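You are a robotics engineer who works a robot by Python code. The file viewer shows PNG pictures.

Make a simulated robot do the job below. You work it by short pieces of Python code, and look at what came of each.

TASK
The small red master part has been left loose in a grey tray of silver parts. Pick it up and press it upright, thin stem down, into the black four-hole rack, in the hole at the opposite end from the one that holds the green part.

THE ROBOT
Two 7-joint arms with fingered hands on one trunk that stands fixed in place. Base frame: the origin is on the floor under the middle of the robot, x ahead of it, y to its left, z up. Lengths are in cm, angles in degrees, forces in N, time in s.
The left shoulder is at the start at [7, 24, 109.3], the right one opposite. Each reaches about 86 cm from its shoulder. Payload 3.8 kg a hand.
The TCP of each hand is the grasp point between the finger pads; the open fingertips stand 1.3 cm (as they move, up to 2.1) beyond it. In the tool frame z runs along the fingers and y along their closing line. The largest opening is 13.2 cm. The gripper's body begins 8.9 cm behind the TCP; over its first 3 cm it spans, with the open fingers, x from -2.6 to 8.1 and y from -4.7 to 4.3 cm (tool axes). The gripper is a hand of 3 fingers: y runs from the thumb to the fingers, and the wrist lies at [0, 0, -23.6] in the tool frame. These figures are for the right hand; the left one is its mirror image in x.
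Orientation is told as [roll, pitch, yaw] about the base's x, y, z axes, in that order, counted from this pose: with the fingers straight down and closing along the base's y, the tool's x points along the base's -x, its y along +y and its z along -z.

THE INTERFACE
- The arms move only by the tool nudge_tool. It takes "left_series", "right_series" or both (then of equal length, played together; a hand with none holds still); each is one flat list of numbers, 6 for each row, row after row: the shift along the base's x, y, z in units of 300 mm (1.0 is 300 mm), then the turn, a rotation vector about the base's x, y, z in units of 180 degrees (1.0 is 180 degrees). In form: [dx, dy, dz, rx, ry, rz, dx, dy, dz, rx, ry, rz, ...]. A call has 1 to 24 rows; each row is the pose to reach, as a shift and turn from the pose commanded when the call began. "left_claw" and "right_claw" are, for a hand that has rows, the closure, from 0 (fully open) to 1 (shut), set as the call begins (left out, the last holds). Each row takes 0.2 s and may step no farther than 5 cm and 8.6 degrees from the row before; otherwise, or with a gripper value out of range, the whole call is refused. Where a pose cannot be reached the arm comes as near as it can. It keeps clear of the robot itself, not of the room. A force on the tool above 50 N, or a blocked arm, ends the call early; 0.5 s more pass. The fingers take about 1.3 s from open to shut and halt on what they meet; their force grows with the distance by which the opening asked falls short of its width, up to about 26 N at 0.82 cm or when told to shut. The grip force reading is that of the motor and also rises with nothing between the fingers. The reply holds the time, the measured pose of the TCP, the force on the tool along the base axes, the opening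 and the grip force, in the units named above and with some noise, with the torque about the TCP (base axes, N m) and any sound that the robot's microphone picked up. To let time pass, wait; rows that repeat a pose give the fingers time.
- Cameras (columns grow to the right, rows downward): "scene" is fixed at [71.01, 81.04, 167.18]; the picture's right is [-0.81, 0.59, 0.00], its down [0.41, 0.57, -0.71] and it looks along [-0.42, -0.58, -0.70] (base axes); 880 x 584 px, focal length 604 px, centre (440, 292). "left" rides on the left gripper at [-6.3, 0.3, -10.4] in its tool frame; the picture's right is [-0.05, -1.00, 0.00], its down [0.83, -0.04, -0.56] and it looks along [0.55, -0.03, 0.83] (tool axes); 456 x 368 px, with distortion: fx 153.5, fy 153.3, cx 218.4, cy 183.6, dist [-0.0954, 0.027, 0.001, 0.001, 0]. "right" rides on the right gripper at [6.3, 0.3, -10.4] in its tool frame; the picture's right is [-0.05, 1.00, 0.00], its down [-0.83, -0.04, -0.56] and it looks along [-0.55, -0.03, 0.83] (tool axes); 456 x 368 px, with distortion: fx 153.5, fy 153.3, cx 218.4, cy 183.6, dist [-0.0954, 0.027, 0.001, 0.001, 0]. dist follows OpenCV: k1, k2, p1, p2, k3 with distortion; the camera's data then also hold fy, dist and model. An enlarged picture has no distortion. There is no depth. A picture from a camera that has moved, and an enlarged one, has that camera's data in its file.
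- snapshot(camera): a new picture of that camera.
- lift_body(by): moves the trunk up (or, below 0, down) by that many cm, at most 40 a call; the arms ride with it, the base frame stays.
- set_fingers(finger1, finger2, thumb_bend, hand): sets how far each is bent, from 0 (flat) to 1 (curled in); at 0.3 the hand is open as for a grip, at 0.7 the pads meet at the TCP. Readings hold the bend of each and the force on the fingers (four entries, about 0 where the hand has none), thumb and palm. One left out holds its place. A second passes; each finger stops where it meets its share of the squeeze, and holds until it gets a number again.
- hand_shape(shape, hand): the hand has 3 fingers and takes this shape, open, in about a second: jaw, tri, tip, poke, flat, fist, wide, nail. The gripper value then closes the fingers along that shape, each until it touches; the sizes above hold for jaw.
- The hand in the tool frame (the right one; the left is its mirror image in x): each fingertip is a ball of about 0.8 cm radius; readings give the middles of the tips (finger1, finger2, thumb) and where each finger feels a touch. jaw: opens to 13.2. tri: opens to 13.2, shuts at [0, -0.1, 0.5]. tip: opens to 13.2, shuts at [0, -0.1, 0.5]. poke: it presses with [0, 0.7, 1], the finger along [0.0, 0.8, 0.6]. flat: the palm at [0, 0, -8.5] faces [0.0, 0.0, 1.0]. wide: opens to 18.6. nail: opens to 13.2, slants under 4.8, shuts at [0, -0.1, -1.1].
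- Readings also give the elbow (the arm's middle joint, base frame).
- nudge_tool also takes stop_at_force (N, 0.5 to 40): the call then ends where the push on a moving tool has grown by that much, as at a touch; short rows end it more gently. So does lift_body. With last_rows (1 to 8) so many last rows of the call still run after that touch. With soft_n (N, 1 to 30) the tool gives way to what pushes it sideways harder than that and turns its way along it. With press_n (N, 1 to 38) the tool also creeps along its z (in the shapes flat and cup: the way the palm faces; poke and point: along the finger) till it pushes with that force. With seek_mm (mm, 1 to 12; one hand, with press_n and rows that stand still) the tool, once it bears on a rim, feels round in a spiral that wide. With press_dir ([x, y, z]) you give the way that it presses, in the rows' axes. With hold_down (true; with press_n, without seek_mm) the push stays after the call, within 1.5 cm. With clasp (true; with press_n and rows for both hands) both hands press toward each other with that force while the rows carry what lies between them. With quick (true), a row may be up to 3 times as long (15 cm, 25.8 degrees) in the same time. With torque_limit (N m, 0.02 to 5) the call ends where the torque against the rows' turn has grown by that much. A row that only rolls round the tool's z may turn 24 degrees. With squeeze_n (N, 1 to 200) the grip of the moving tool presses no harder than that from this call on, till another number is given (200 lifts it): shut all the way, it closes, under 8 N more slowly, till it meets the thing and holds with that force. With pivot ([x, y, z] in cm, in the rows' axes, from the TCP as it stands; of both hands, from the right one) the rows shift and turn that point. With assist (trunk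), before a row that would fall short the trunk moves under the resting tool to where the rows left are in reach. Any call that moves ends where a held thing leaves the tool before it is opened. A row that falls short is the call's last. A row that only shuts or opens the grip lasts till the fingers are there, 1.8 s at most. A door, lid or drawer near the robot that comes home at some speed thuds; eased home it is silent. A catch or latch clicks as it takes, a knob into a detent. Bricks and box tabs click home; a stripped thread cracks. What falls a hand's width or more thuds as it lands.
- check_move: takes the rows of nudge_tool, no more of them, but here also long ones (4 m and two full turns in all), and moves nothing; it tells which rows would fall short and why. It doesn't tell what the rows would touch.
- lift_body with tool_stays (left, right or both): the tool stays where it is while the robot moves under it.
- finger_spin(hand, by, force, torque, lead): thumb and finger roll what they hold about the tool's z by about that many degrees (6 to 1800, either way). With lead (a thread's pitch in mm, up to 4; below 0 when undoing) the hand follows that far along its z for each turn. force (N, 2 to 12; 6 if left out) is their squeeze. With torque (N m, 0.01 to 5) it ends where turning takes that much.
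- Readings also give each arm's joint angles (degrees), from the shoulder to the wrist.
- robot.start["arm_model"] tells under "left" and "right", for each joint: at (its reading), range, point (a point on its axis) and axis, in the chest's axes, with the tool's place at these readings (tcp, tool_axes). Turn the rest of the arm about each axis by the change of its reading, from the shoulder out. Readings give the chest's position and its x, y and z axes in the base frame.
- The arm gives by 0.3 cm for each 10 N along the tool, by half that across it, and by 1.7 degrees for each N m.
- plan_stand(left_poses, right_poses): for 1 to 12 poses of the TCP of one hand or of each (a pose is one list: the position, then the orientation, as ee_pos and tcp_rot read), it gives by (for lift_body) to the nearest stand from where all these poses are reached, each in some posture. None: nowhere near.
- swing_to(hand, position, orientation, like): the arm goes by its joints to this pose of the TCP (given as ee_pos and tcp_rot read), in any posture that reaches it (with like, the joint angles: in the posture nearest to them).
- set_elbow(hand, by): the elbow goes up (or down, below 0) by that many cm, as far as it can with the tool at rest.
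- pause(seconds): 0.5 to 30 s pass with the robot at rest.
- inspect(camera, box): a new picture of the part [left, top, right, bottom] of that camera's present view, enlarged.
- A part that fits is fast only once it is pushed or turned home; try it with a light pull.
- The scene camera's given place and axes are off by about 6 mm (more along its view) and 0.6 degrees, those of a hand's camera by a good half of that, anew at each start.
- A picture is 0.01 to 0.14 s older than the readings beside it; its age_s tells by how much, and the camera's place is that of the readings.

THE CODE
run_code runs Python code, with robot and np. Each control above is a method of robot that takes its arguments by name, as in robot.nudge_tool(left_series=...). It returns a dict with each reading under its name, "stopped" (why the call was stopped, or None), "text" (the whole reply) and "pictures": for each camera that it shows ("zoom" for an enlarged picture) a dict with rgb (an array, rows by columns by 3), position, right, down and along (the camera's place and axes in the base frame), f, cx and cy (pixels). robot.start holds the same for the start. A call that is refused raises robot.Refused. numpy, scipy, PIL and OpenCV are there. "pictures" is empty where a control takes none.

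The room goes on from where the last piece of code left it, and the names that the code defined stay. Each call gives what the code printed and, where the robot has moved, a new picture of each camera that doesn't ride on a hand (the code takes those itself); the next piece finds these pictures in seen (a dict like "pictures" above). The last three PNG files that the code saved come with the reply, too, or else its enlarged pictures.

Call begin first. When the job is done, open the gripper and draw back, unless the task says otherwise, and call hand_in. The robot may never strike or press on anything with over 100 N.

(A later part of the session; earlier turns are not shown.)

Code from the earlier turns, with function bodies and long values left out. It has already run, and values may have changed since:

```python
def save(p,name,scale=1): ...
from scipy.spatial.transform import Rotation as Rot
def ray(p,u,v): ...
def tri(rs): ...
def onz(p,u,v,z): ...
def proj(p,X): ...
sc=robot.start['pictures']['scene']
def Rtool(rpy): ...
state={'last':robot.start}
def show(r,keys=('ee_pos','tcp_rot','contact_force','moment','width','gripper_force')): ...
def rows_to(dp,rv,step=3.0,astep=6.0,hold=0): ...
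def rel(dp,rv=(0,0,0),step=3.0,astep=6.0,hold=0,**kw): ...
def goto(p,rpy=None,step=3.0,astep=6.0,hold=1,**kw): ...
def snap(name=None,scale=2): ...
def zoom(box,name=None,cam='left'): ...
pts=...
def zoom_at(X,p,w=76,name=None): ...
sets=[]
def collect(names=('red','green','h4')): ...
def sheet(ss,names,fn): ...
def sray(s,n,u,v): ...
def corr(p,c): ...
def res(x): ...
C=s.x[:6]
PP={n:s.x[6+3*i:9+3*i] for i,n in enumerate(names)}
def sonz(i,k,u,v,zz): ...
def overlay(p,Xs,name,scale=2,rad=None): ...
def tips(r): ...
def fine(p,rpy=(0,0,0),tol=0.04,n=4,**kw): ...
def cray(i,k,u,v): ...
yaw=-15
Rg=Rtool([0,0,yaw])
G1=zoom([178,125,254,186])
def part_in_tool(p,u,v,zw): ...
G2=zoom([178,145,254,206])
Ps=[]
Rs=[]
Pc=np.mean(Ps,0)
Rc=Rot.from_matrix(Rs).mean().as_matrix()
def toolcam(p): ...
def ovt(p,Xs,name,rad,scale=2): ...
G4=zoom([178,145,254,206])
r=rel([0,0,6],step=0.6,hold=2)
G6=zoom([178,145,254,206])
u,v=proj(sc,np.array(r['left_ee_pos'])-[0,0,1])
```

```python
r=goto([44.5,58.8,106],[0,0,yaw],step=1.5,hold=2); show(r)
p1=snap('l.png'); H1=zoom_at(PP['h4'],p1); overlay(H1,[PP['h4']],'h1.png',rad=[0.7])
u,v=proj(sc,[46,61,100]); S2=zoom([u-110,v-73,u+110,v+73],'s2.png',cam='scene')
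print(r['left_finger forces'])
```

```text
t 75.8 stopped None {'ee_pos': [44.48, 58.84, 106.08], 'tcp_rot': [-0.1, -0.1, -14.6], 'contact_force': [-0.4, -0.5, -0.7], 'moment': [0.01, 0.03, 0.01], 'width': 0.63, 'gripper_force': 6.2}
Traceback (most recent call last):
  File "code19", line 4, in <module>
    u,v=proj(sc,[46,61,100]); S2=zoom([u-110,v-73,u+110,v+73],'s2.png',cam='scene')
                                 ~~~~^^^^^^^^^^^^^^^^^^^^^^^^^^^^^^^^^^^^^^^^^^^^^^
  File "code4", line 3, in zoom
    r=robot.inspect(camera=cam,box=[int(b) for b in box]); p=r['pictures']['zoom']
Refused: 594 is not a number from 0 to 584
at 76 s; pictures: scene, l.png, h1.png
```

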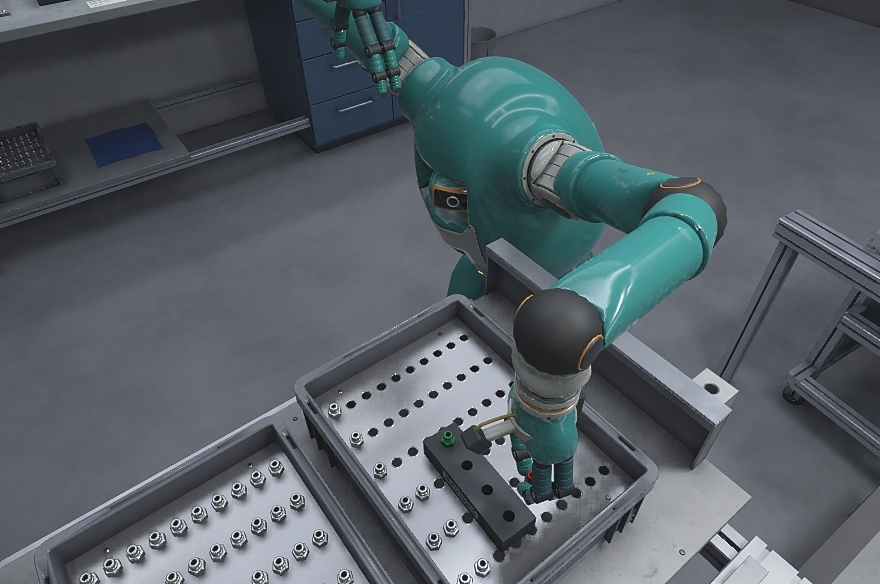

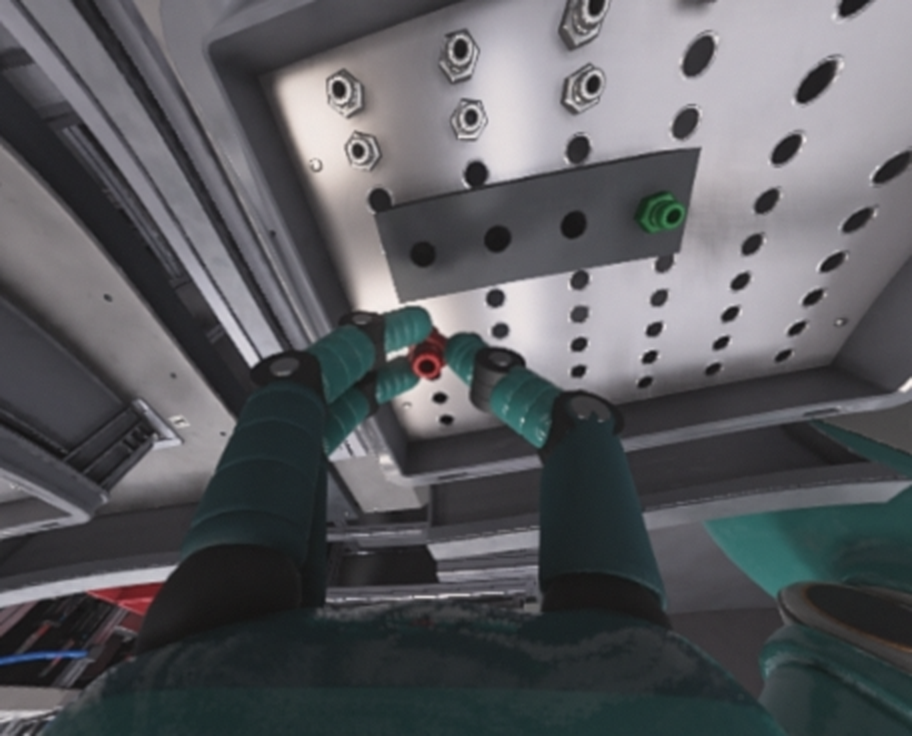

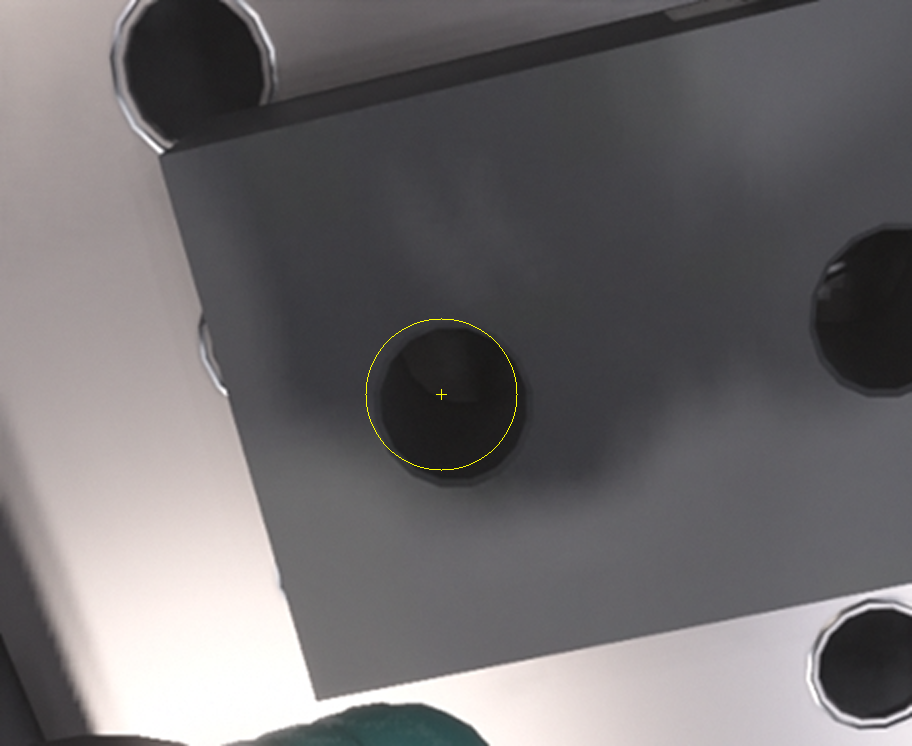

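```python
print(onz(corr(H1,C),454/2,404/2,99.73))
print('rim corner',tri([ray(corr(p1,C),209/2,42/2),ray(corr(sets[2]['full'],C),103,853-736)]), 'wall foot',onz(corr(p1,C),325/2,245/2,96.7))
hole=np.array([47.02,58.99,99.75])
stem=np.array([0.05,0.28,2.45])
g=hole-Rg@stem; print(g)
r=goto(g+[0,0,1.2],[0,0,yaw],step=0.6,hold=3); show(r)
H2=zoom([178,130,254,191]); overlay(H2,[hole],'h2.png',rad=[0.7])
S2=zoom([450,460,570,540],'s2.png',cam='scene')
```

```text
[46.96103861 58.95204193 99.73      ]
rim corner (array([ 56.98942451,  65.3497036 , 100.21555016]), [0.04666816618604485, 0.046668166186058034]) wall foot [48.1887667  65.10700937 96.7       ]
[ 46.99582696  58.70659982 102.2       ]
t 77.9 stopped None {'ee_pos': [47.07, 58.59, 103.28], 'tcp_rot': [0.1, -0.1, -15.1], 'contact_force': [0.4, 0.0, -1.2], 'moment': [-0.02, 0.0, -0.02], 'width': 0.64, 'gripper_force': 5.9}
at 78 s; pictures: scene, h2.png, s2.png
```

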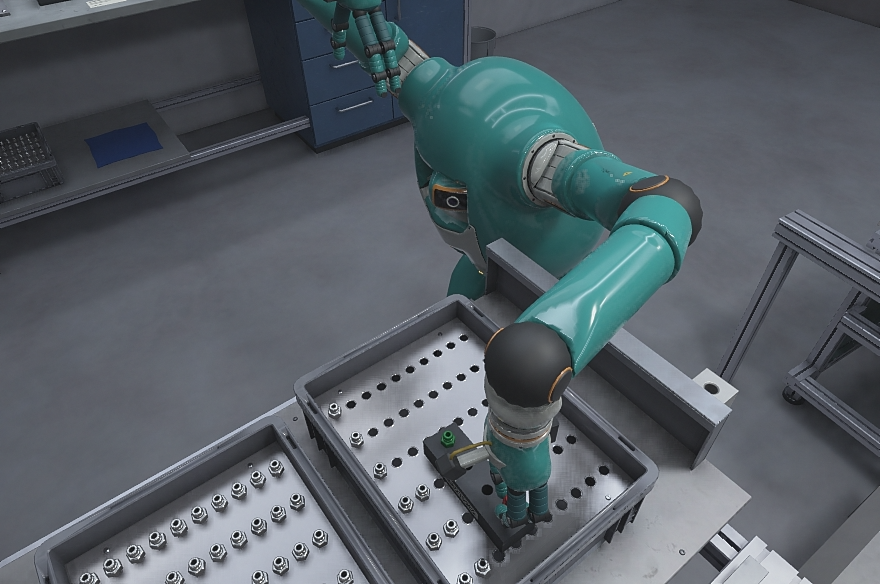

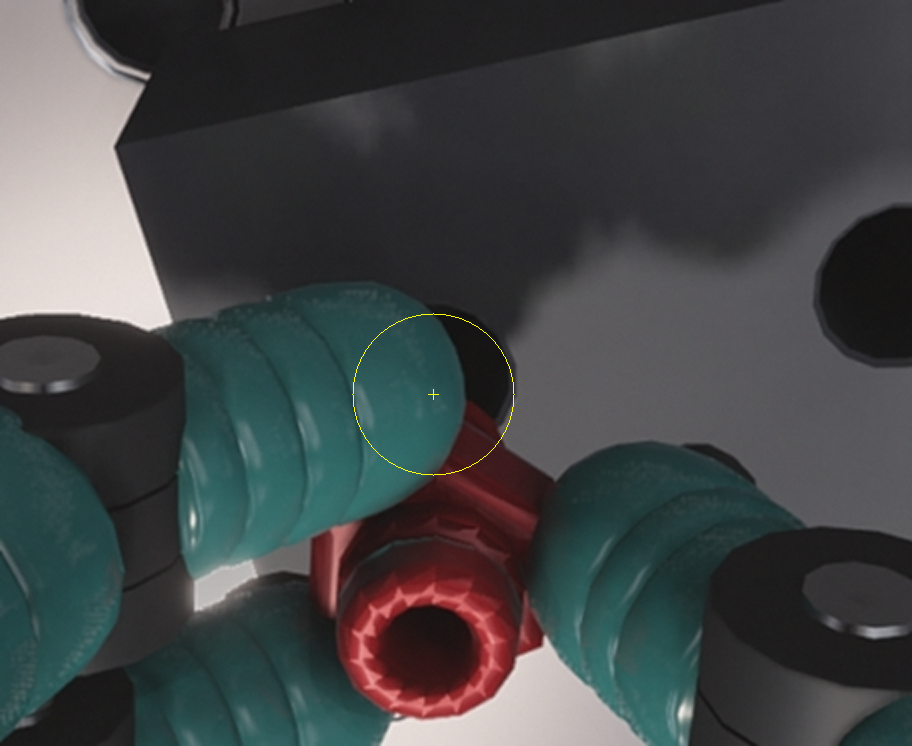

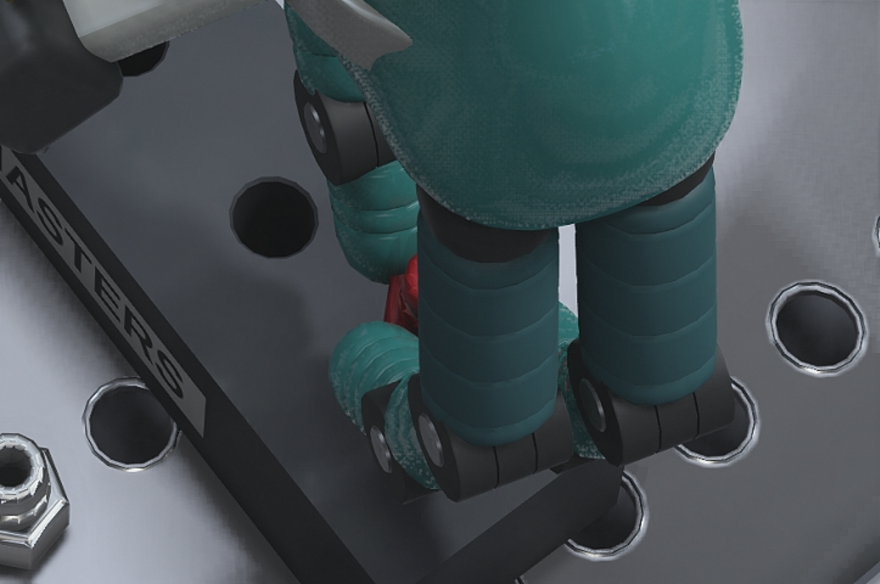

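```python
hole=np.array([47.03,58.98,99.75]); g=hole-Rg@stem
r=goto(g+[0,0,0.3],[0,0,yaw],step=0.2,hold=3); show(r)
H3=zoom([178,145,254,206]); overlay(H3,[hole],'h3.png',rad=[0.7])
e=g[:2]-np.array(r['left_ee_pos'][:2]); print(e)
if np.linalg.norm(e)>0.08:
    r=rel([e[0]*0.7,e[1]*0.7,-0.1],step=0.1,hold=3); show(r)
r=rel([0,0,-1.2],step=0.07,stop_at_force=3.0); show(r); print(r['left_finger forces'],r['left_fingertips'])
H4=zoom([178,145,254,206]); overlay(H4,[hole],'h4.png',rad=[0.7])
```

```text
t 79.4 stopped None {'ee_pos': [46.95, 58.72, 102.59], 'tcp_rot': [0.1, -0.1, -15.1], 'contact_force': [0.8, 0.0, 0.3], 'moment': [-0.04, 0.0, -0.03], 'width': 0.64, 'gripper_force': 5.9}
[ 0.05582696 -0.02340018]
t 82.4 stopped stopped in row 12 (left hand): the force on the tool changed by as much as was asked; the commanded pose now lies on the row's line, as far along as the tool got {'ee_pos': [47.02, 58.83, 102.02], 'tcp_rot': [0.2, 0.0, -15.1], 'contact_force': [-0.6, 0.6, 0.4], 'moment': [0.03, 0.02, 0.02], 'width': 0.69, 'gripper_force': 9.2}
[5.7, 5.8, 0.0, 0.0, 8.2, 0.0] [[-1.15, 0.78, 0.53], [1.19, 1.21, 0.53], [-0.06, -1.2, 0.35]]
at 82 s; pictures: scene, h3.png, h4.png
```

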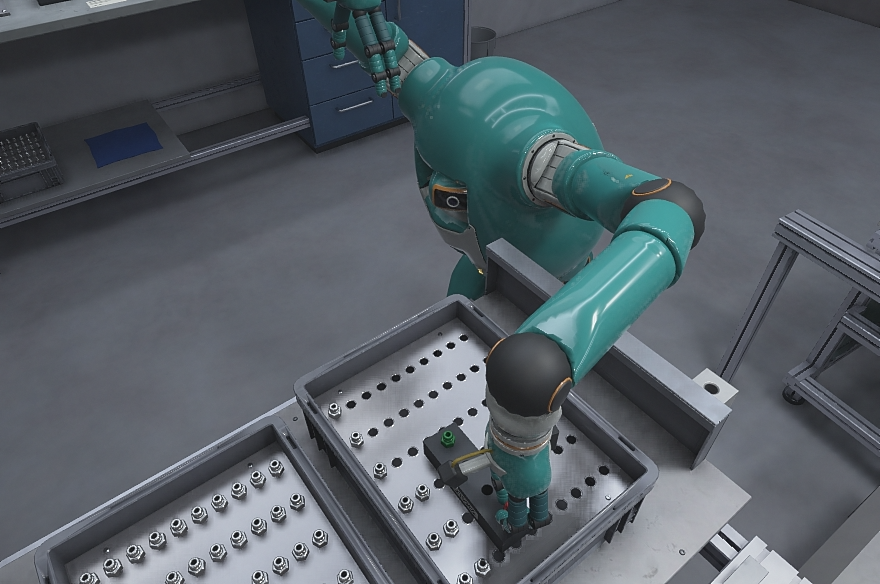

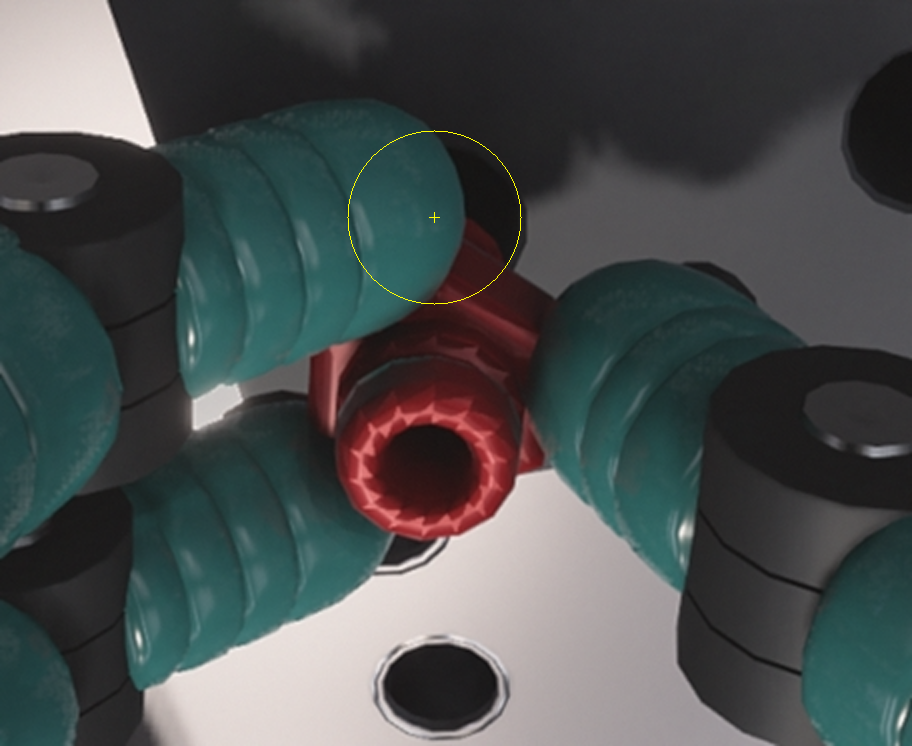

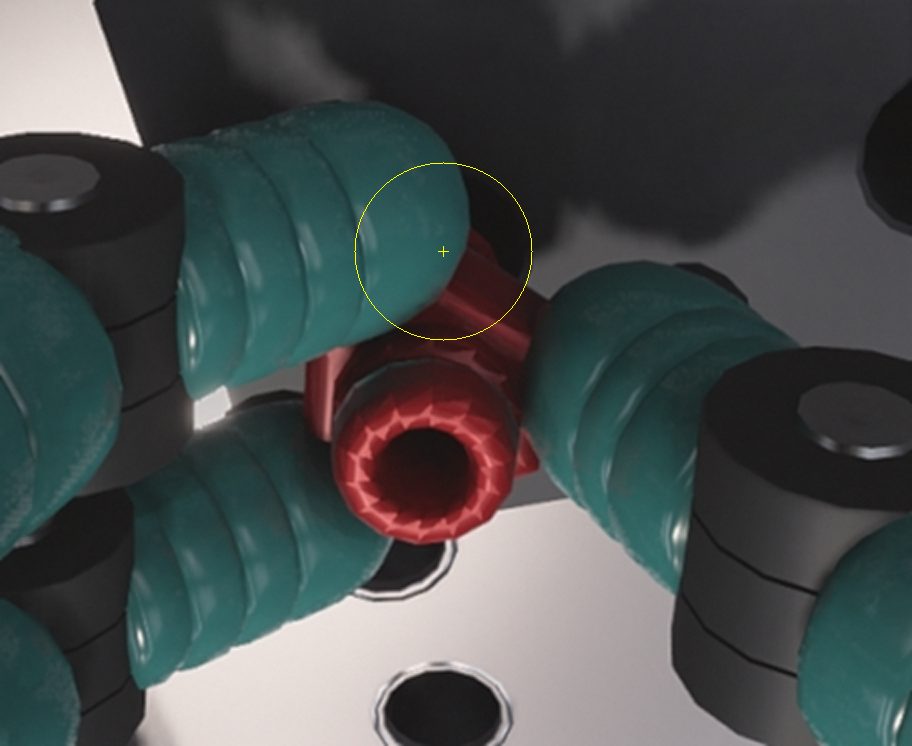

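```python
r=rel([0,0,0.35],step=0.15,hold=2); show(r)
tgt=np.array([47.02,58.83,102.3])+Rg@np.array([-0.26,-0.1,0]); print(tgt)
r=goto(tgt,None,step=0.1,hold=3); show(r)
H5=zoom([190,145,246,190]); overlay(H5,[hole],'h5.png',rad=[0.7])
```

```text
t 83.4 stopped None {'ee_pos': [47.04, 58.8, 102.29], 'tcp_rot': [0.1, -0.1, -15.1], 'contact_force': [0.6, 0.0, -0.2], 'moment': [0.02, 0.02, 0.0], 'width': 0.62, 'gripper_force': 6.3}
[ 47.24525881  58.66611447 102.3       ]
t 84.7 stopped None {'ee_pos': [47.28, 58.67, 102.3], 'tcp_rot': [0.1, -0.1, -15.1], 'contact_force': [0.3, -0.1, 1.1], 'moment': [0.0, -0.03, -0.01], 'width': 0.62, 'gripper_force': 6.1}
at 85 s; pictures: scene, h5.png
```

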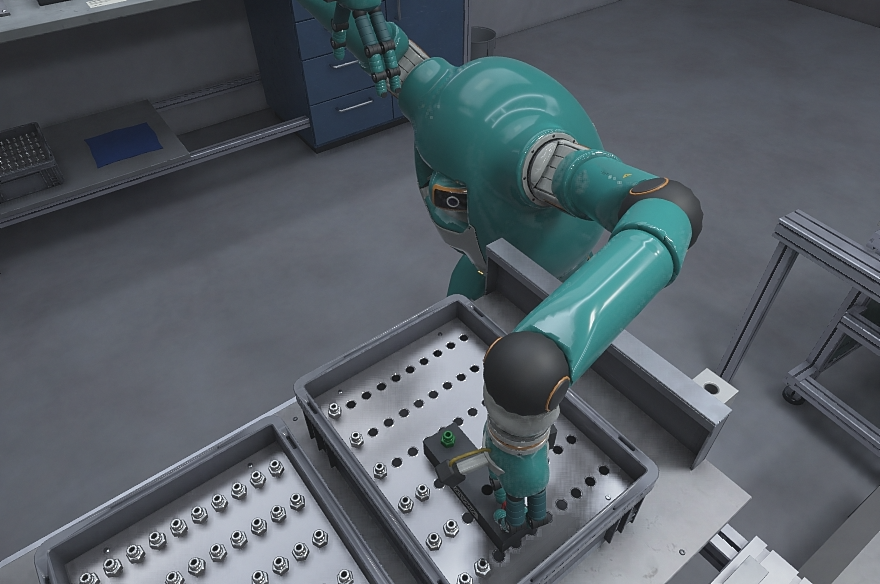

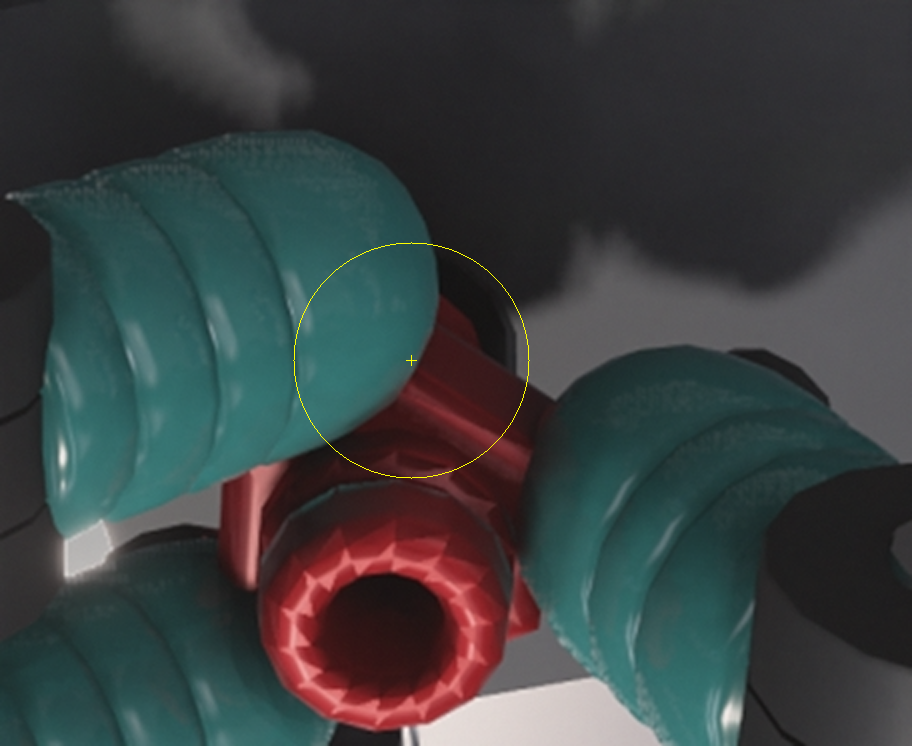

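```python
r=rel([0,0,-1.3],step=0.07,stop_at_force=3.0); show(r); print(r['left_finger forces'],r['left_fingertips'], r.get('sound'))
H6=zoom([178,145,254,206]); overlay(H6,[hole],'h6.png',rad=[0.7])
```

```text
t 89.0 stopped None {'ee_pos': [47.15, 58.64, 101.08], 'tcp_rot': [0.1, -0.1, -15.1], 'contact_force': [0.3, -0.6, 2.5], 'moment': [-0.04, -0.03, 0.02], 'width': 0.7, 'gripper_force': 6.6}
[6.7, 5.3, 0.0, 0.0, 8.6, 0.0] [[-1.16, 0.84, 0.48], [1.19, 1.34, 0.46], [0.03, -1.25, 0.45]] None
at 89 s; pictures: scene, h6.png
```

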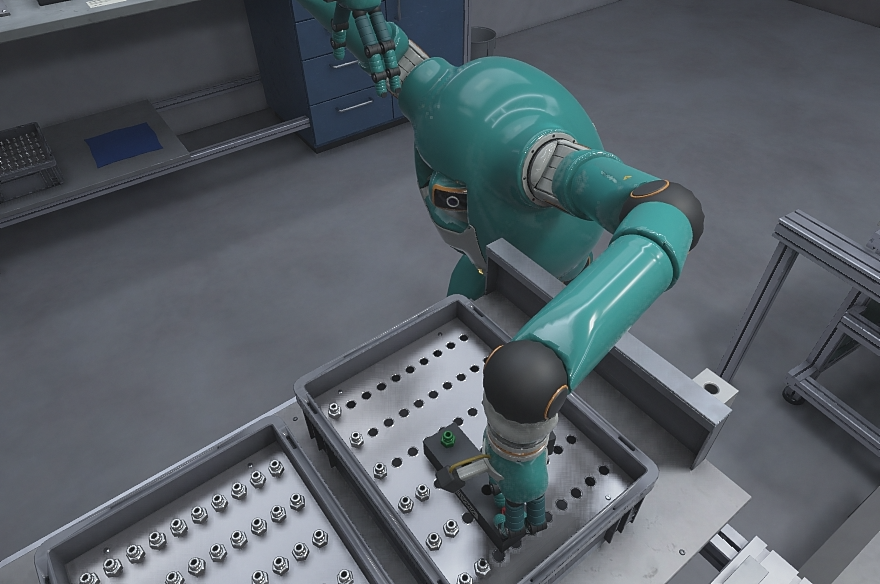

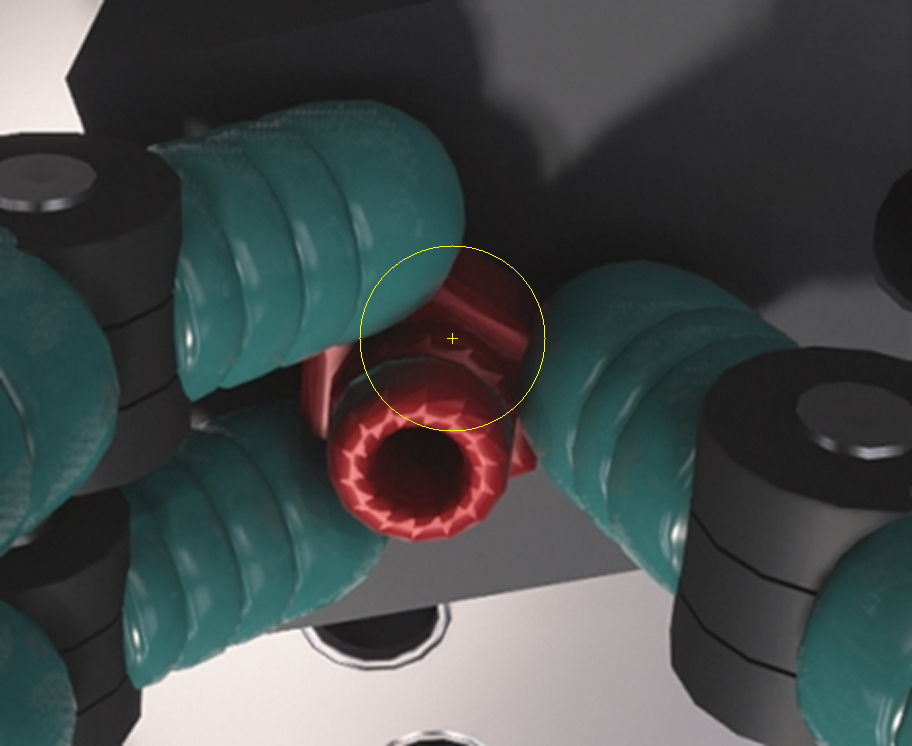

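```python
r=rel([0,0,0.06],step=0.1,hold=1); show(r)
r=rel([0,0,0],left_claw=0.76,hold=5); show(r); print([x for x in r['text'].split('\n') if 'sound' in x or 'hear' in x])
H7=zoom([178,145,254,206],'h7.png')
r=rel([0,0,4.5],step=0.7,hold=2); show(r)
r=goto([49,52,106],[0,0,0],step=2,hold=3,left_claw=0.0); show(r)
pts['red']=np.array([47.03,58.98,100.8]); pts['green']=np.array([47.07,47.1,100.8])
n1=len(sets); collect(('red','green'))
S3=zoom([420,410,560,550],'s3.png',cam='scene')
r=goto([45,53,106],[0,0,0],step=2,hold=3); collect(('red','green'))
r=goto([53,54,106],[0,0,0],step=2,hold=3); collect(('red','green'))
sheet(sets[n1:],['full','red','green'],'s.png')
```

```text
t 89.6 stopped None {'ee_pos': [47.15, 58.63, 101.07], 'tcp_rot': [0.1, -0.1, -15.1], 'contact_force': [0.9, -0.3, 1.9], 'moment': [0.0, 0.02, -0.03], 'width': 0.67, 'gripper_force': 8.7}
t 92.1 stopped None {'ee_pos': [47.15, 58.64, 101.03], 'tcp_rot': [0.1, -0.1, -15.1], 'contact_force': [0.9, 0.6, 1.7], 'moment': [0.0, -0.02, 0.04], 'width': 3.24, 'gripper_force': 0.0}
[]
t 94.1 stopped None {'ee_pos': [47.25, 58.63, 105.62], 'tcp_rot': [0.1, -0.1, -15.1], 'contact_force': [-1.1, 0.2, -0.2], 'moment': [0.02, 0.03, -0.01], 'width': 3.17, 'gripper_force': 0.0}
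t 95.6 stopped None {'ee_pos': [49.0, 52.04, 106.11], 'tcp_rot': [0.0, 0.4, 0.0], 'contact_force': [-0.4, 0.8, 0.0], 'moment': [0.02, -0.01, 0.01], 'width': 13.09, 'gripper_force': 0.0}
at 99 s; pictures: scene, h7.png, s3.png, s.png
```

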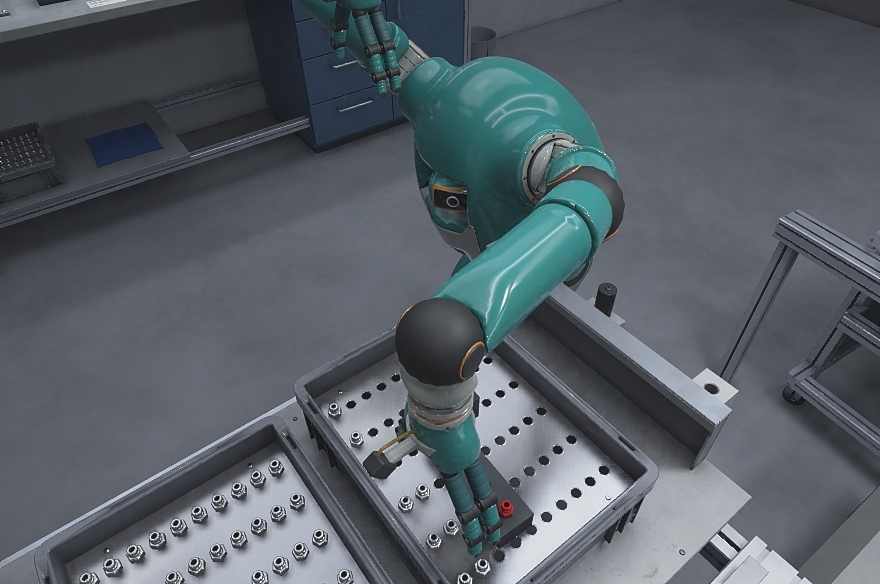

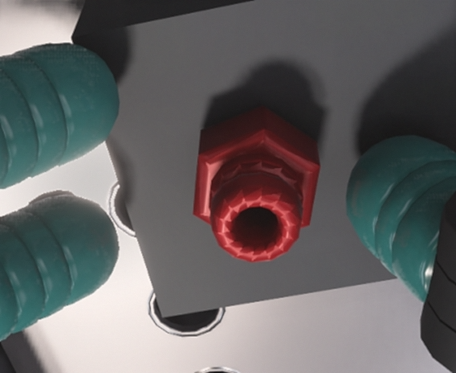

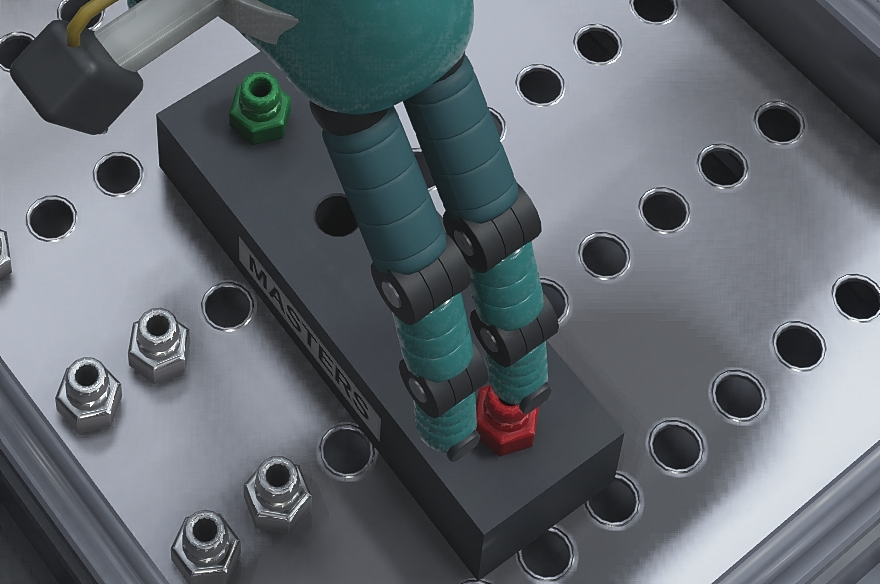

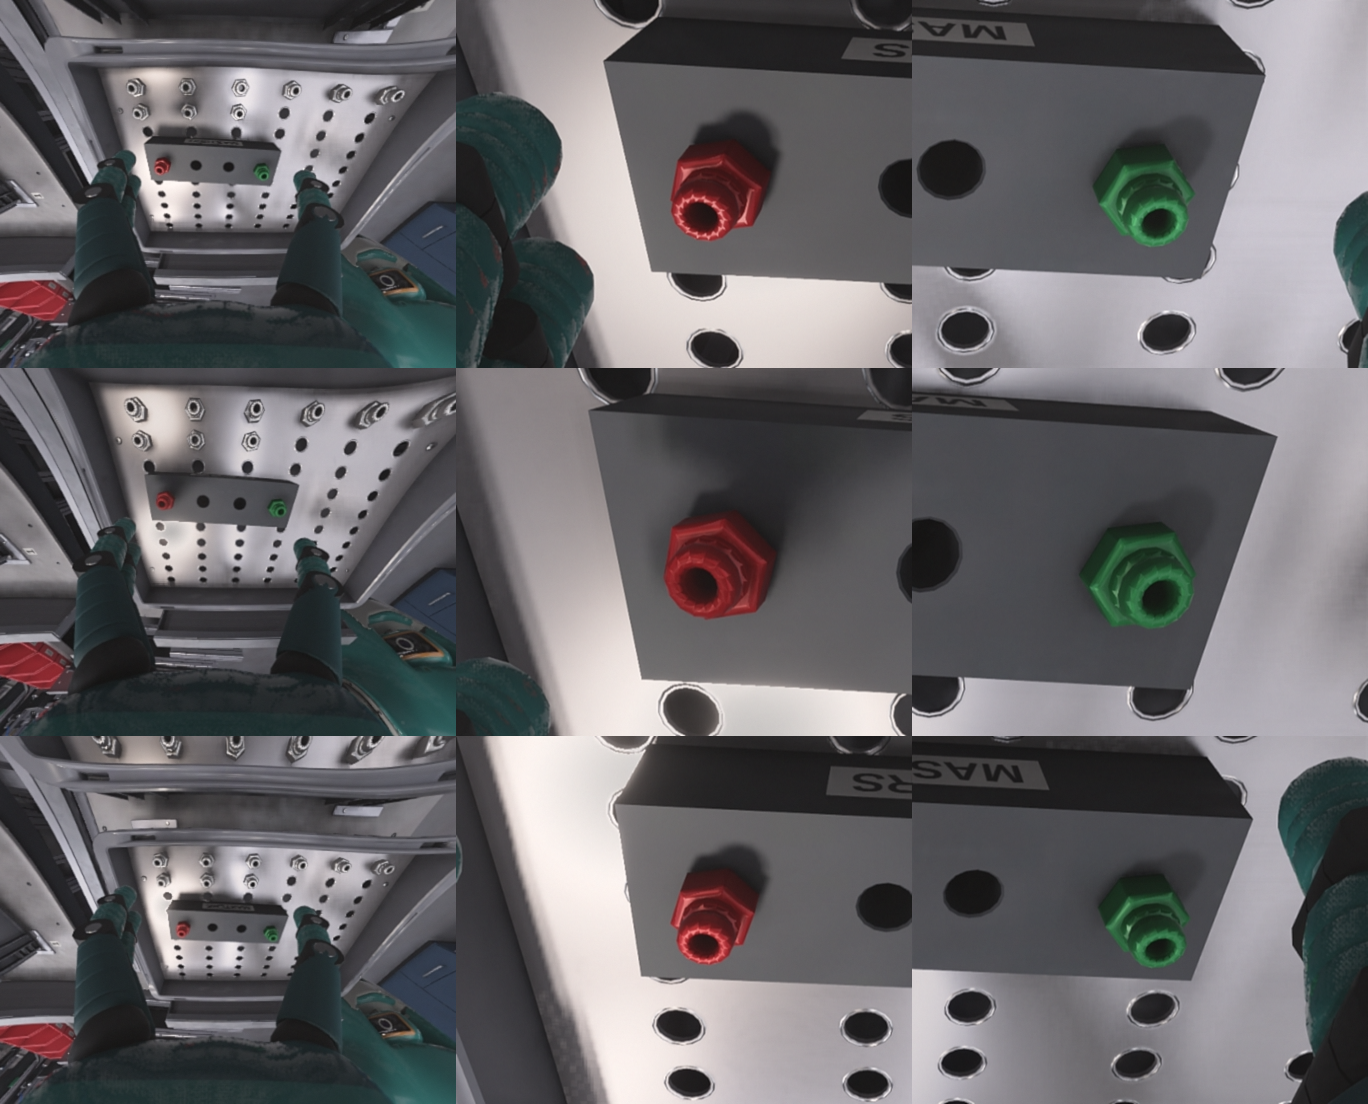

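```python
rt,e=tri([cray(n1,'red',700,214),cray(n1+1,'red',697,584),cray(n1+2,'red',704,944)]); print('red',rt,e)
gt,e=tri([cray(n1,'green',1159,221),cray(n1+1,'green',1162,597),cray(n1+2,'green',1159,947)]); print('green',gt,e)
r=goto([47.05,58,107],[0,0,0],step=2,hold=1)
r=robot.hand_shape(shape='poke',hand='left'); state['last']=r; print(r['text'])
p=snap('l.png')
```

```text
red [ 46.9103138   58.46552502 101.39525879] [0.024672761916162904, 0.10526121845419782, 0.0993954846170385]
green [ 46.60752562  46.3395214  101.14801042] [0.021519506826570597, 0.005796461237966255, 0.022104022275133965]
clock: 101.7
left_ee_pos: [46.88, 57.99, 106.75]
left_tcp_rot: [0.3, 0.3, 0.2]
left_contact_force: [-0.2, 0.3, -0.2]
left_moment: [0.01, 0.01, -0.01]
left_width: 0.0
left_gripper_force: 0.1
left_shape: poke
left_bend: [0.73, 0.73, 1.0]
left_finger forces: [0.0, 0.0, 0.0, 0.1, 0.0, 0.0]
left_fingertips: [[-1.28, 1.47, -1.89], [1.23, 1.54, -1.94], [-0.01, 2.68, -1.56]]
left_joint angles: [-21.1, 129.0, 37.5, 54.1, -57.5, 96.6, -103.2]
left_elbow: [18.89, 48.42, 125.26]
right_ee_pos: [30.34, 2.26, 128.31]
right_tcp_rot: [0.0, -0.1, 0.0]
right_contact_force: [-0.4, 0.1, -0.3]
right_moment: [-0.02, 0.01, 0.02]
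right_width: 13.19
right_gripper_force: 0.2
right_shape: jaw
right_bend: [0.3, 0.3, 0.3]
right_finger forces: [0.0, 0.1, 0.0, 0.0, 0.0, 0.0]
right_fingertips: [[1.16, 7.47, 0.5], [-1.19, 7.31, 0.51], [0.0, -7.49, 0.35]]
right_joint angles: [160.3, 40.0, -68.0, 77.8, 137.4, -114.8, -0.4]
right_elbow: [28.18, -24.07, 137.52]
trunk travel left (down, up): [-40.2, 8.0]
chest position: [3.2, -0.02, 110.27]
chest axes: [[0.9172, 0.0, -0.3985], [0.0, 1.0, 0.0], [0.3985, 0.0, 0.9172]]
at 102 s; pictures: scene, l.png
```

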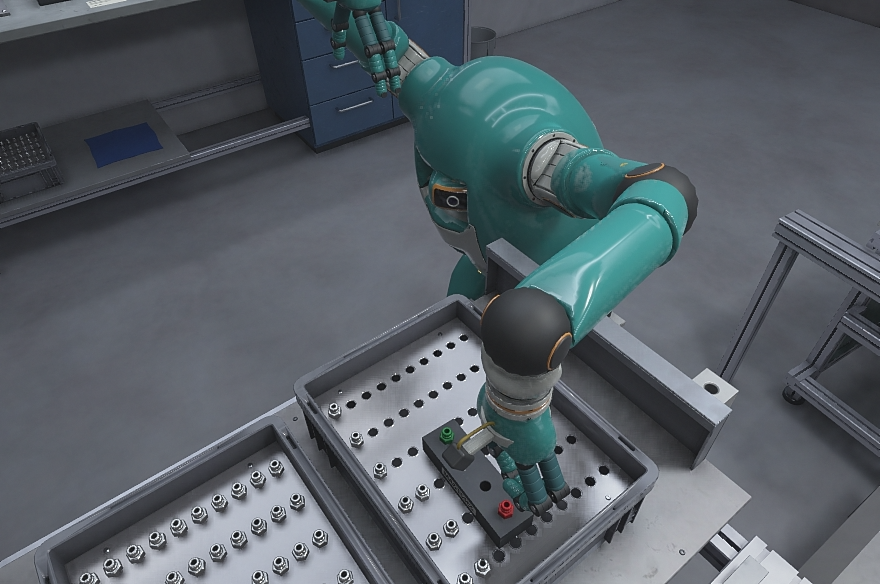

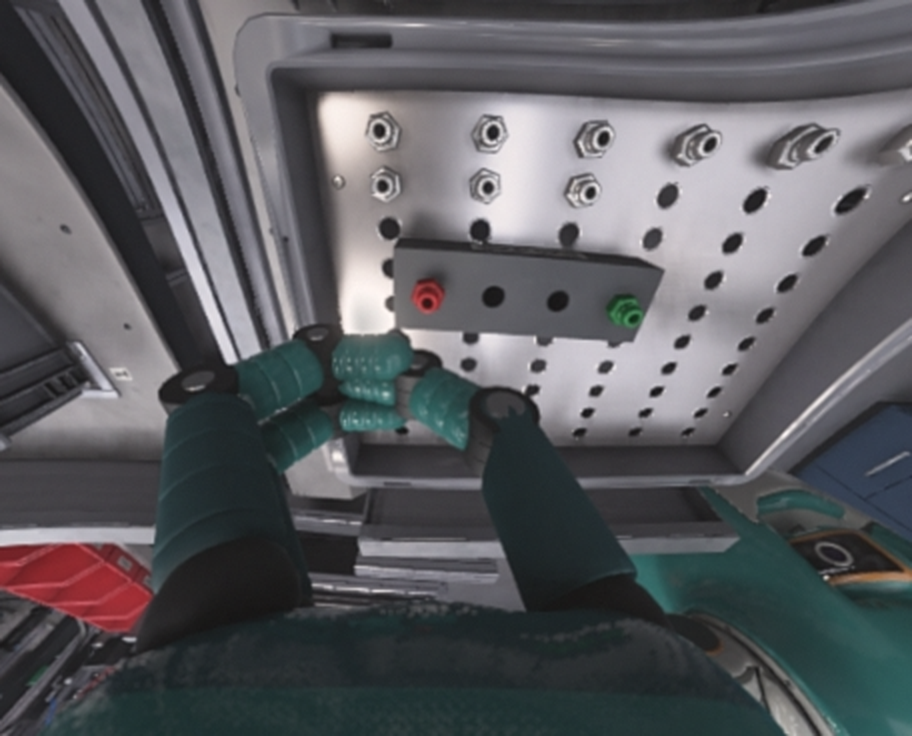

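```python
Z=zoom_at(rt,p); overlay(Z,[rt],'z.png',rad=[0.55])
red2=np.array([46.98,58.45,101.7])
r=goto(red2-Rtool([0,0,0])@np.array([0,0.7,1])+[0,0,1.2],[0,0,0],step=0.6,hold=3); show(r)
K1=zoom([168,135,268,216]); ovt(K1,[[0,0.7,1],[0,0.7,0.2],[0,0.7,2.2]],'k1.png',rad=[0,0.8,0.55])
S3=zoom([460,460,570,533],'s3.png',cam='scene')
```

```text
t 103.4 stopped None {'ee_pos': [47.09, 57.8, 103.85], 'tcp_rot': [0.2, -0.1, 0.1], 'contact_force': [-0.4, 0.0, 0.4], 'moment': [0.01, -0.01, 0.0], 'width': 0.0, 'gripper_force': 0.1}
at 103 s; pictures: scene, z.png, k1.png, s3.png
```

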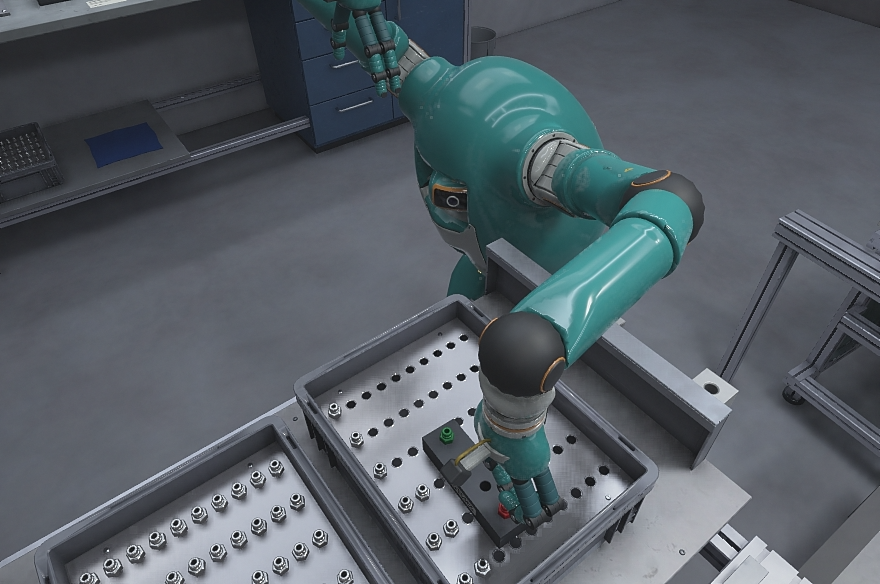

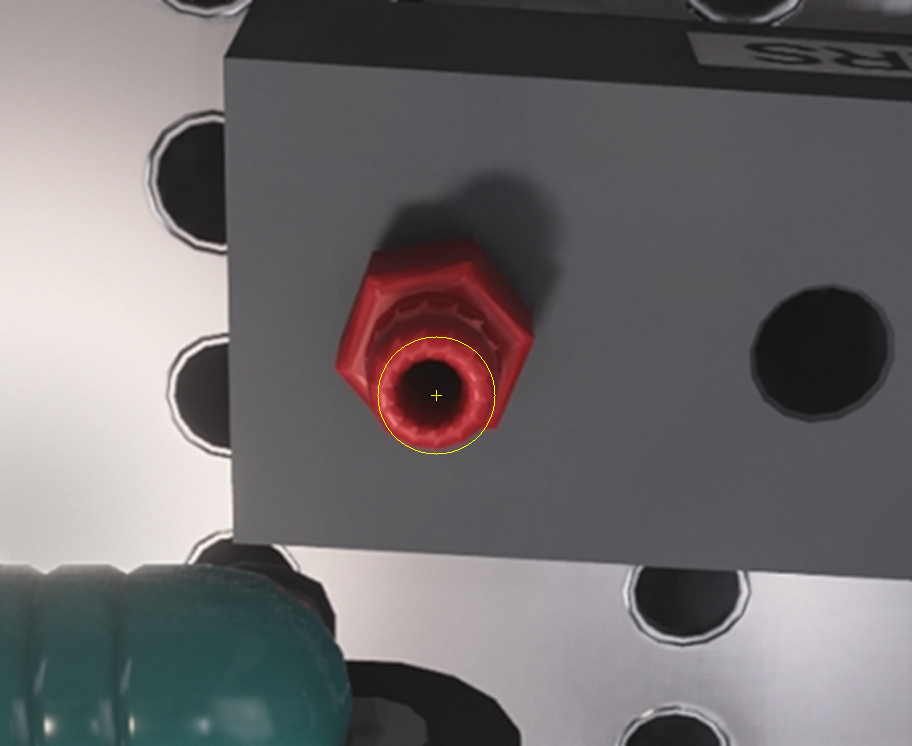

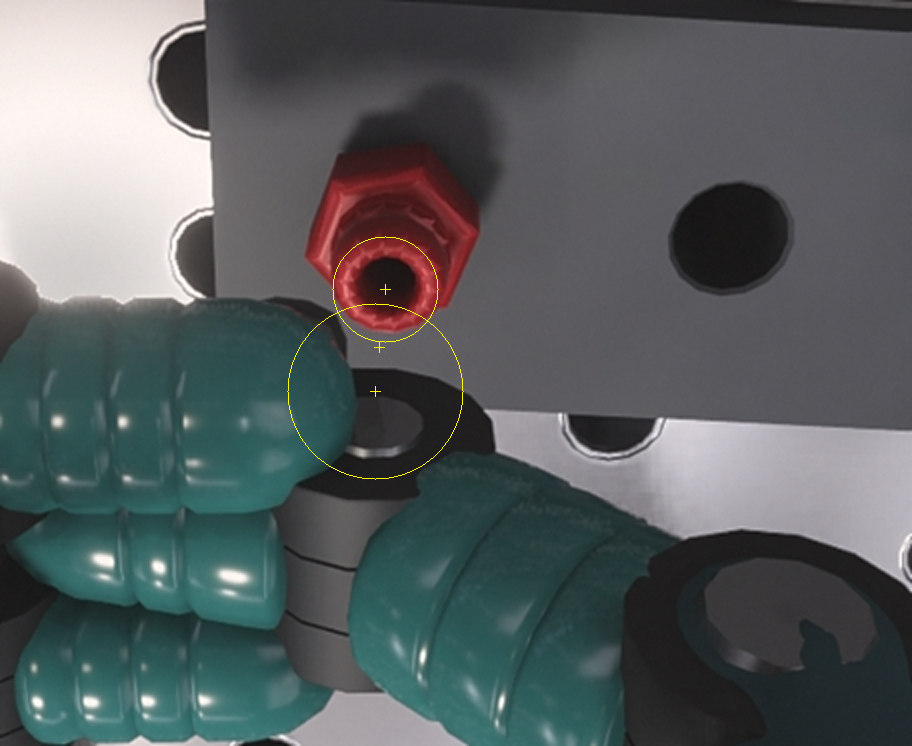

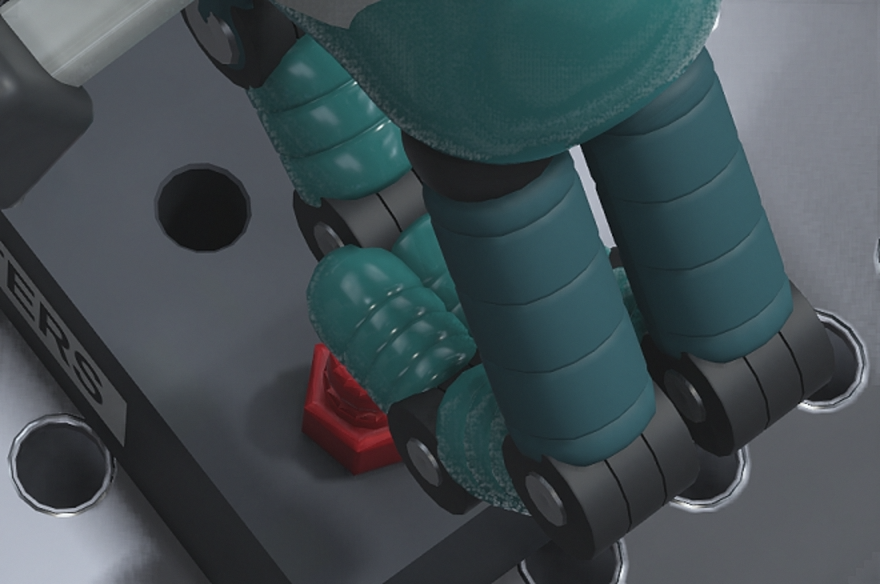

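```python
r=rel([0,0,3.5],step=1,hold=1)
r=robot.hand_shape(shape='jaw',hand='left'); state['last']=r
r=rel([0,0,0],left_claw=0.85,hold=7,squeeze_n=200); show(r); print(r['left_fingertips'])
red2=onz(corr(K1,C),386/2,284/2,101.65); print(red2, onz(corr(Z,C),430/2,394/2,101.65))
red2=np.array([47.03,58.48,101.65])
th=np.array([0,-1.83,0.4])
r=goto(red2-Rtool([0,0,0])@th+[0,0,0.8+0.8],[0,0,0],step=0.6,hold=3); show(r)
K2=zoom([200,140,276,201]); ovt(K2,[th,th+[0,0,r['left_ee_pos'][2]-0.4-101.65]],'k2.png',rad=[0.8,0.55])
```

```text
t 109.0 stopped None {'ee_pos': [47.06, 57.72, 107.29], 'tcp_rot': [0.2, -0.1, 0.1], 'contact_force': [-0.1, 0.1, 0.5], 'moment': [0.0, -0.02, -0.02], 'width': 2.21, 'gripper_force': 0.0}
[[-1.22, 1.79, 0.52], [1.22, 1.76, 0.55], [0.0, -1.91, 0.4]]
[ 47.1105367   58.30316948 101.65      ] [ 47.02317237  58.51434408 101.65      ]
t 111.3 stopped None {'ee_pos': [47.07, 60.38, 103.72], 'tcp_rot': [0.2, -0.1, 0.1], 'contact_force': [-0.1, -0.3, 0.4], 'moment': [-0.02, 0.0, 0.02], 'width': 2.21, 'gripper_force': 0.0}
at 111 s; pictures: scene, k2.png
```

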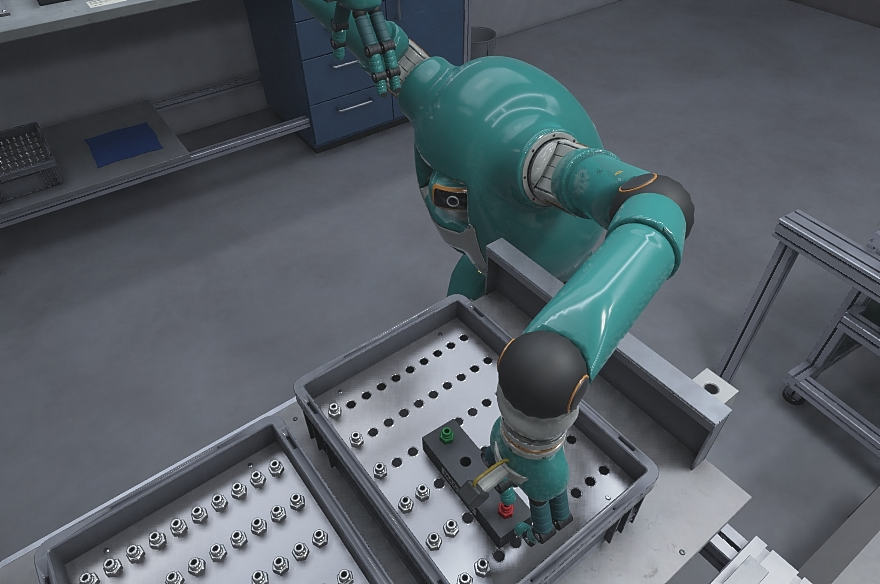

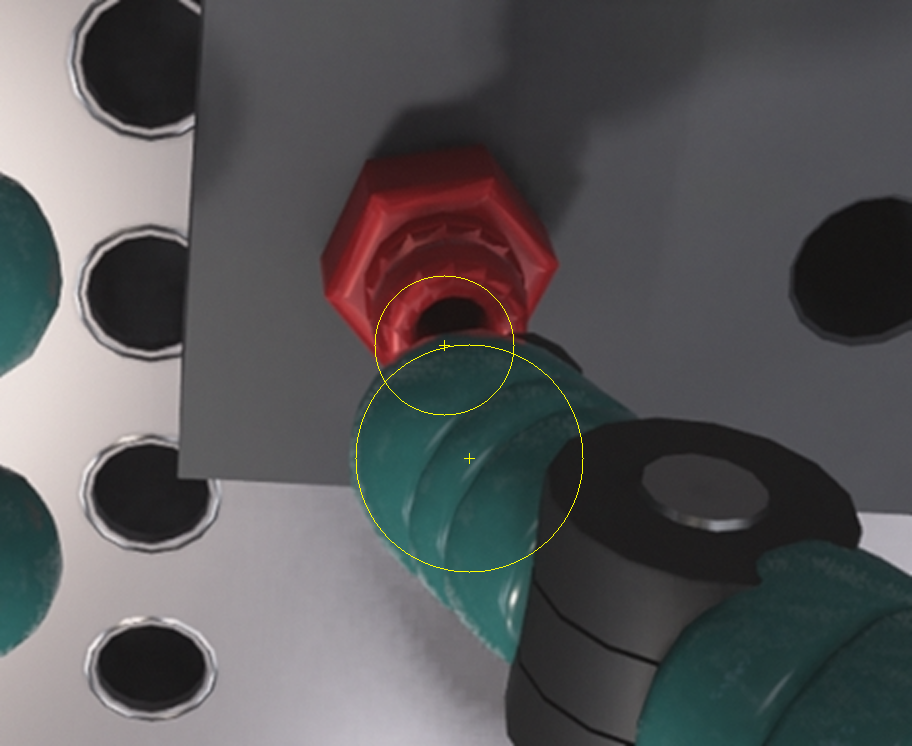

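```python
r=rel([0,-0.04,-1.4],step=0.07,stop_at_force=3.0); show(r); print(r['left_finger forces'],r['left_fingertips'])
K3=zoom([200,140,276,201],'k3.png')
def extra(r): return [x for x in r['text'].split('\n') if not x.startswith(('left','right','clock','trunk','chest'))]
for i in range(8):
    r=rel([0,0,-0.1],step=0.05,hold=3); print(r['left_ee_pos'],r.get('left_mean force'),r['left_finger forces'],r['left_fingertips'][2],extra(r))
    if r['left_mean force'][2]>13 or np.hypot(*r['left_mean force'][:2])>4: break
K4=zoom([200,140,276,201],'k4.png')
```

```text
t 114.9 stopped stopped in row 16 (left hand): the force on the tool changed by as much as was asked; the commanded pose now lies on the row's line, as far along as the tool got {'ee_pos': [47.2, 60.32, 102.99], 'tcp_rot': [0.1, 0.0, 0.1], 'contact_force': [-0.2, -0.3, 1.9], 'moment': [-0.05, 0.01, -0.01], 'width': 2.01, 'gripper_force': 0.0}
[0.1, 0.0, 0.1, 0.1, 2.3, 0.1] [[-1.22, 1.79, 0.52], [1.22, 1.76, 0.55], [0.0, -1.91, 0.4]]
[47.19, 60.31, 102.96] [0.18, 0.26, 2.14] [0.0, 0.0, 0.0, 0.0, 3.2, 0.0] [0.0, -1.91, 0.4] []
[47.18, 60.28, 102.94] [0.19, 0.8, 3.8] [0.0, 0.0, 0.1, 0.0, 3.9, 0.0] [0.0, -1.91, 0.4] []
[47.16, 60.29, 102.94] [1.56, 0.62, 6.26] [0.0, 0.1, 0.0, 0.0, 6.4, 0.0] [0.0, -1.91, 0.4] []
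[47.16, 60.28, 102.99] [1.0, 0.71, 7.66] [0.1, 0.1, 0.0, 0.1, 7.2, 0.0] [-0.04, -1.87, 0.56] []
[47.09, 60.23, 102.92] [0.19, 0.89, 9.53] [0.1, 0.1, 0.0, 0.1, 9.4, 0.1] [0.01, -1.88, 0.44] []
[47.08, 60.26, 102.94] [0.66, 1.03, 11.17] [0.0, 0.0, 0.1, 0.1, 11.3, 0.0] [0.01, -1.88, 0.44] []
[47.08, 60.18, 102.95] [0.16, 1.15, 15.4] [0.0, 0.0, 0.0, 0.1, 14.7, 0.0] [0.03, -1.84, 0.4] []
at 123 s; pictures: scene, k3.png, k4.png
```

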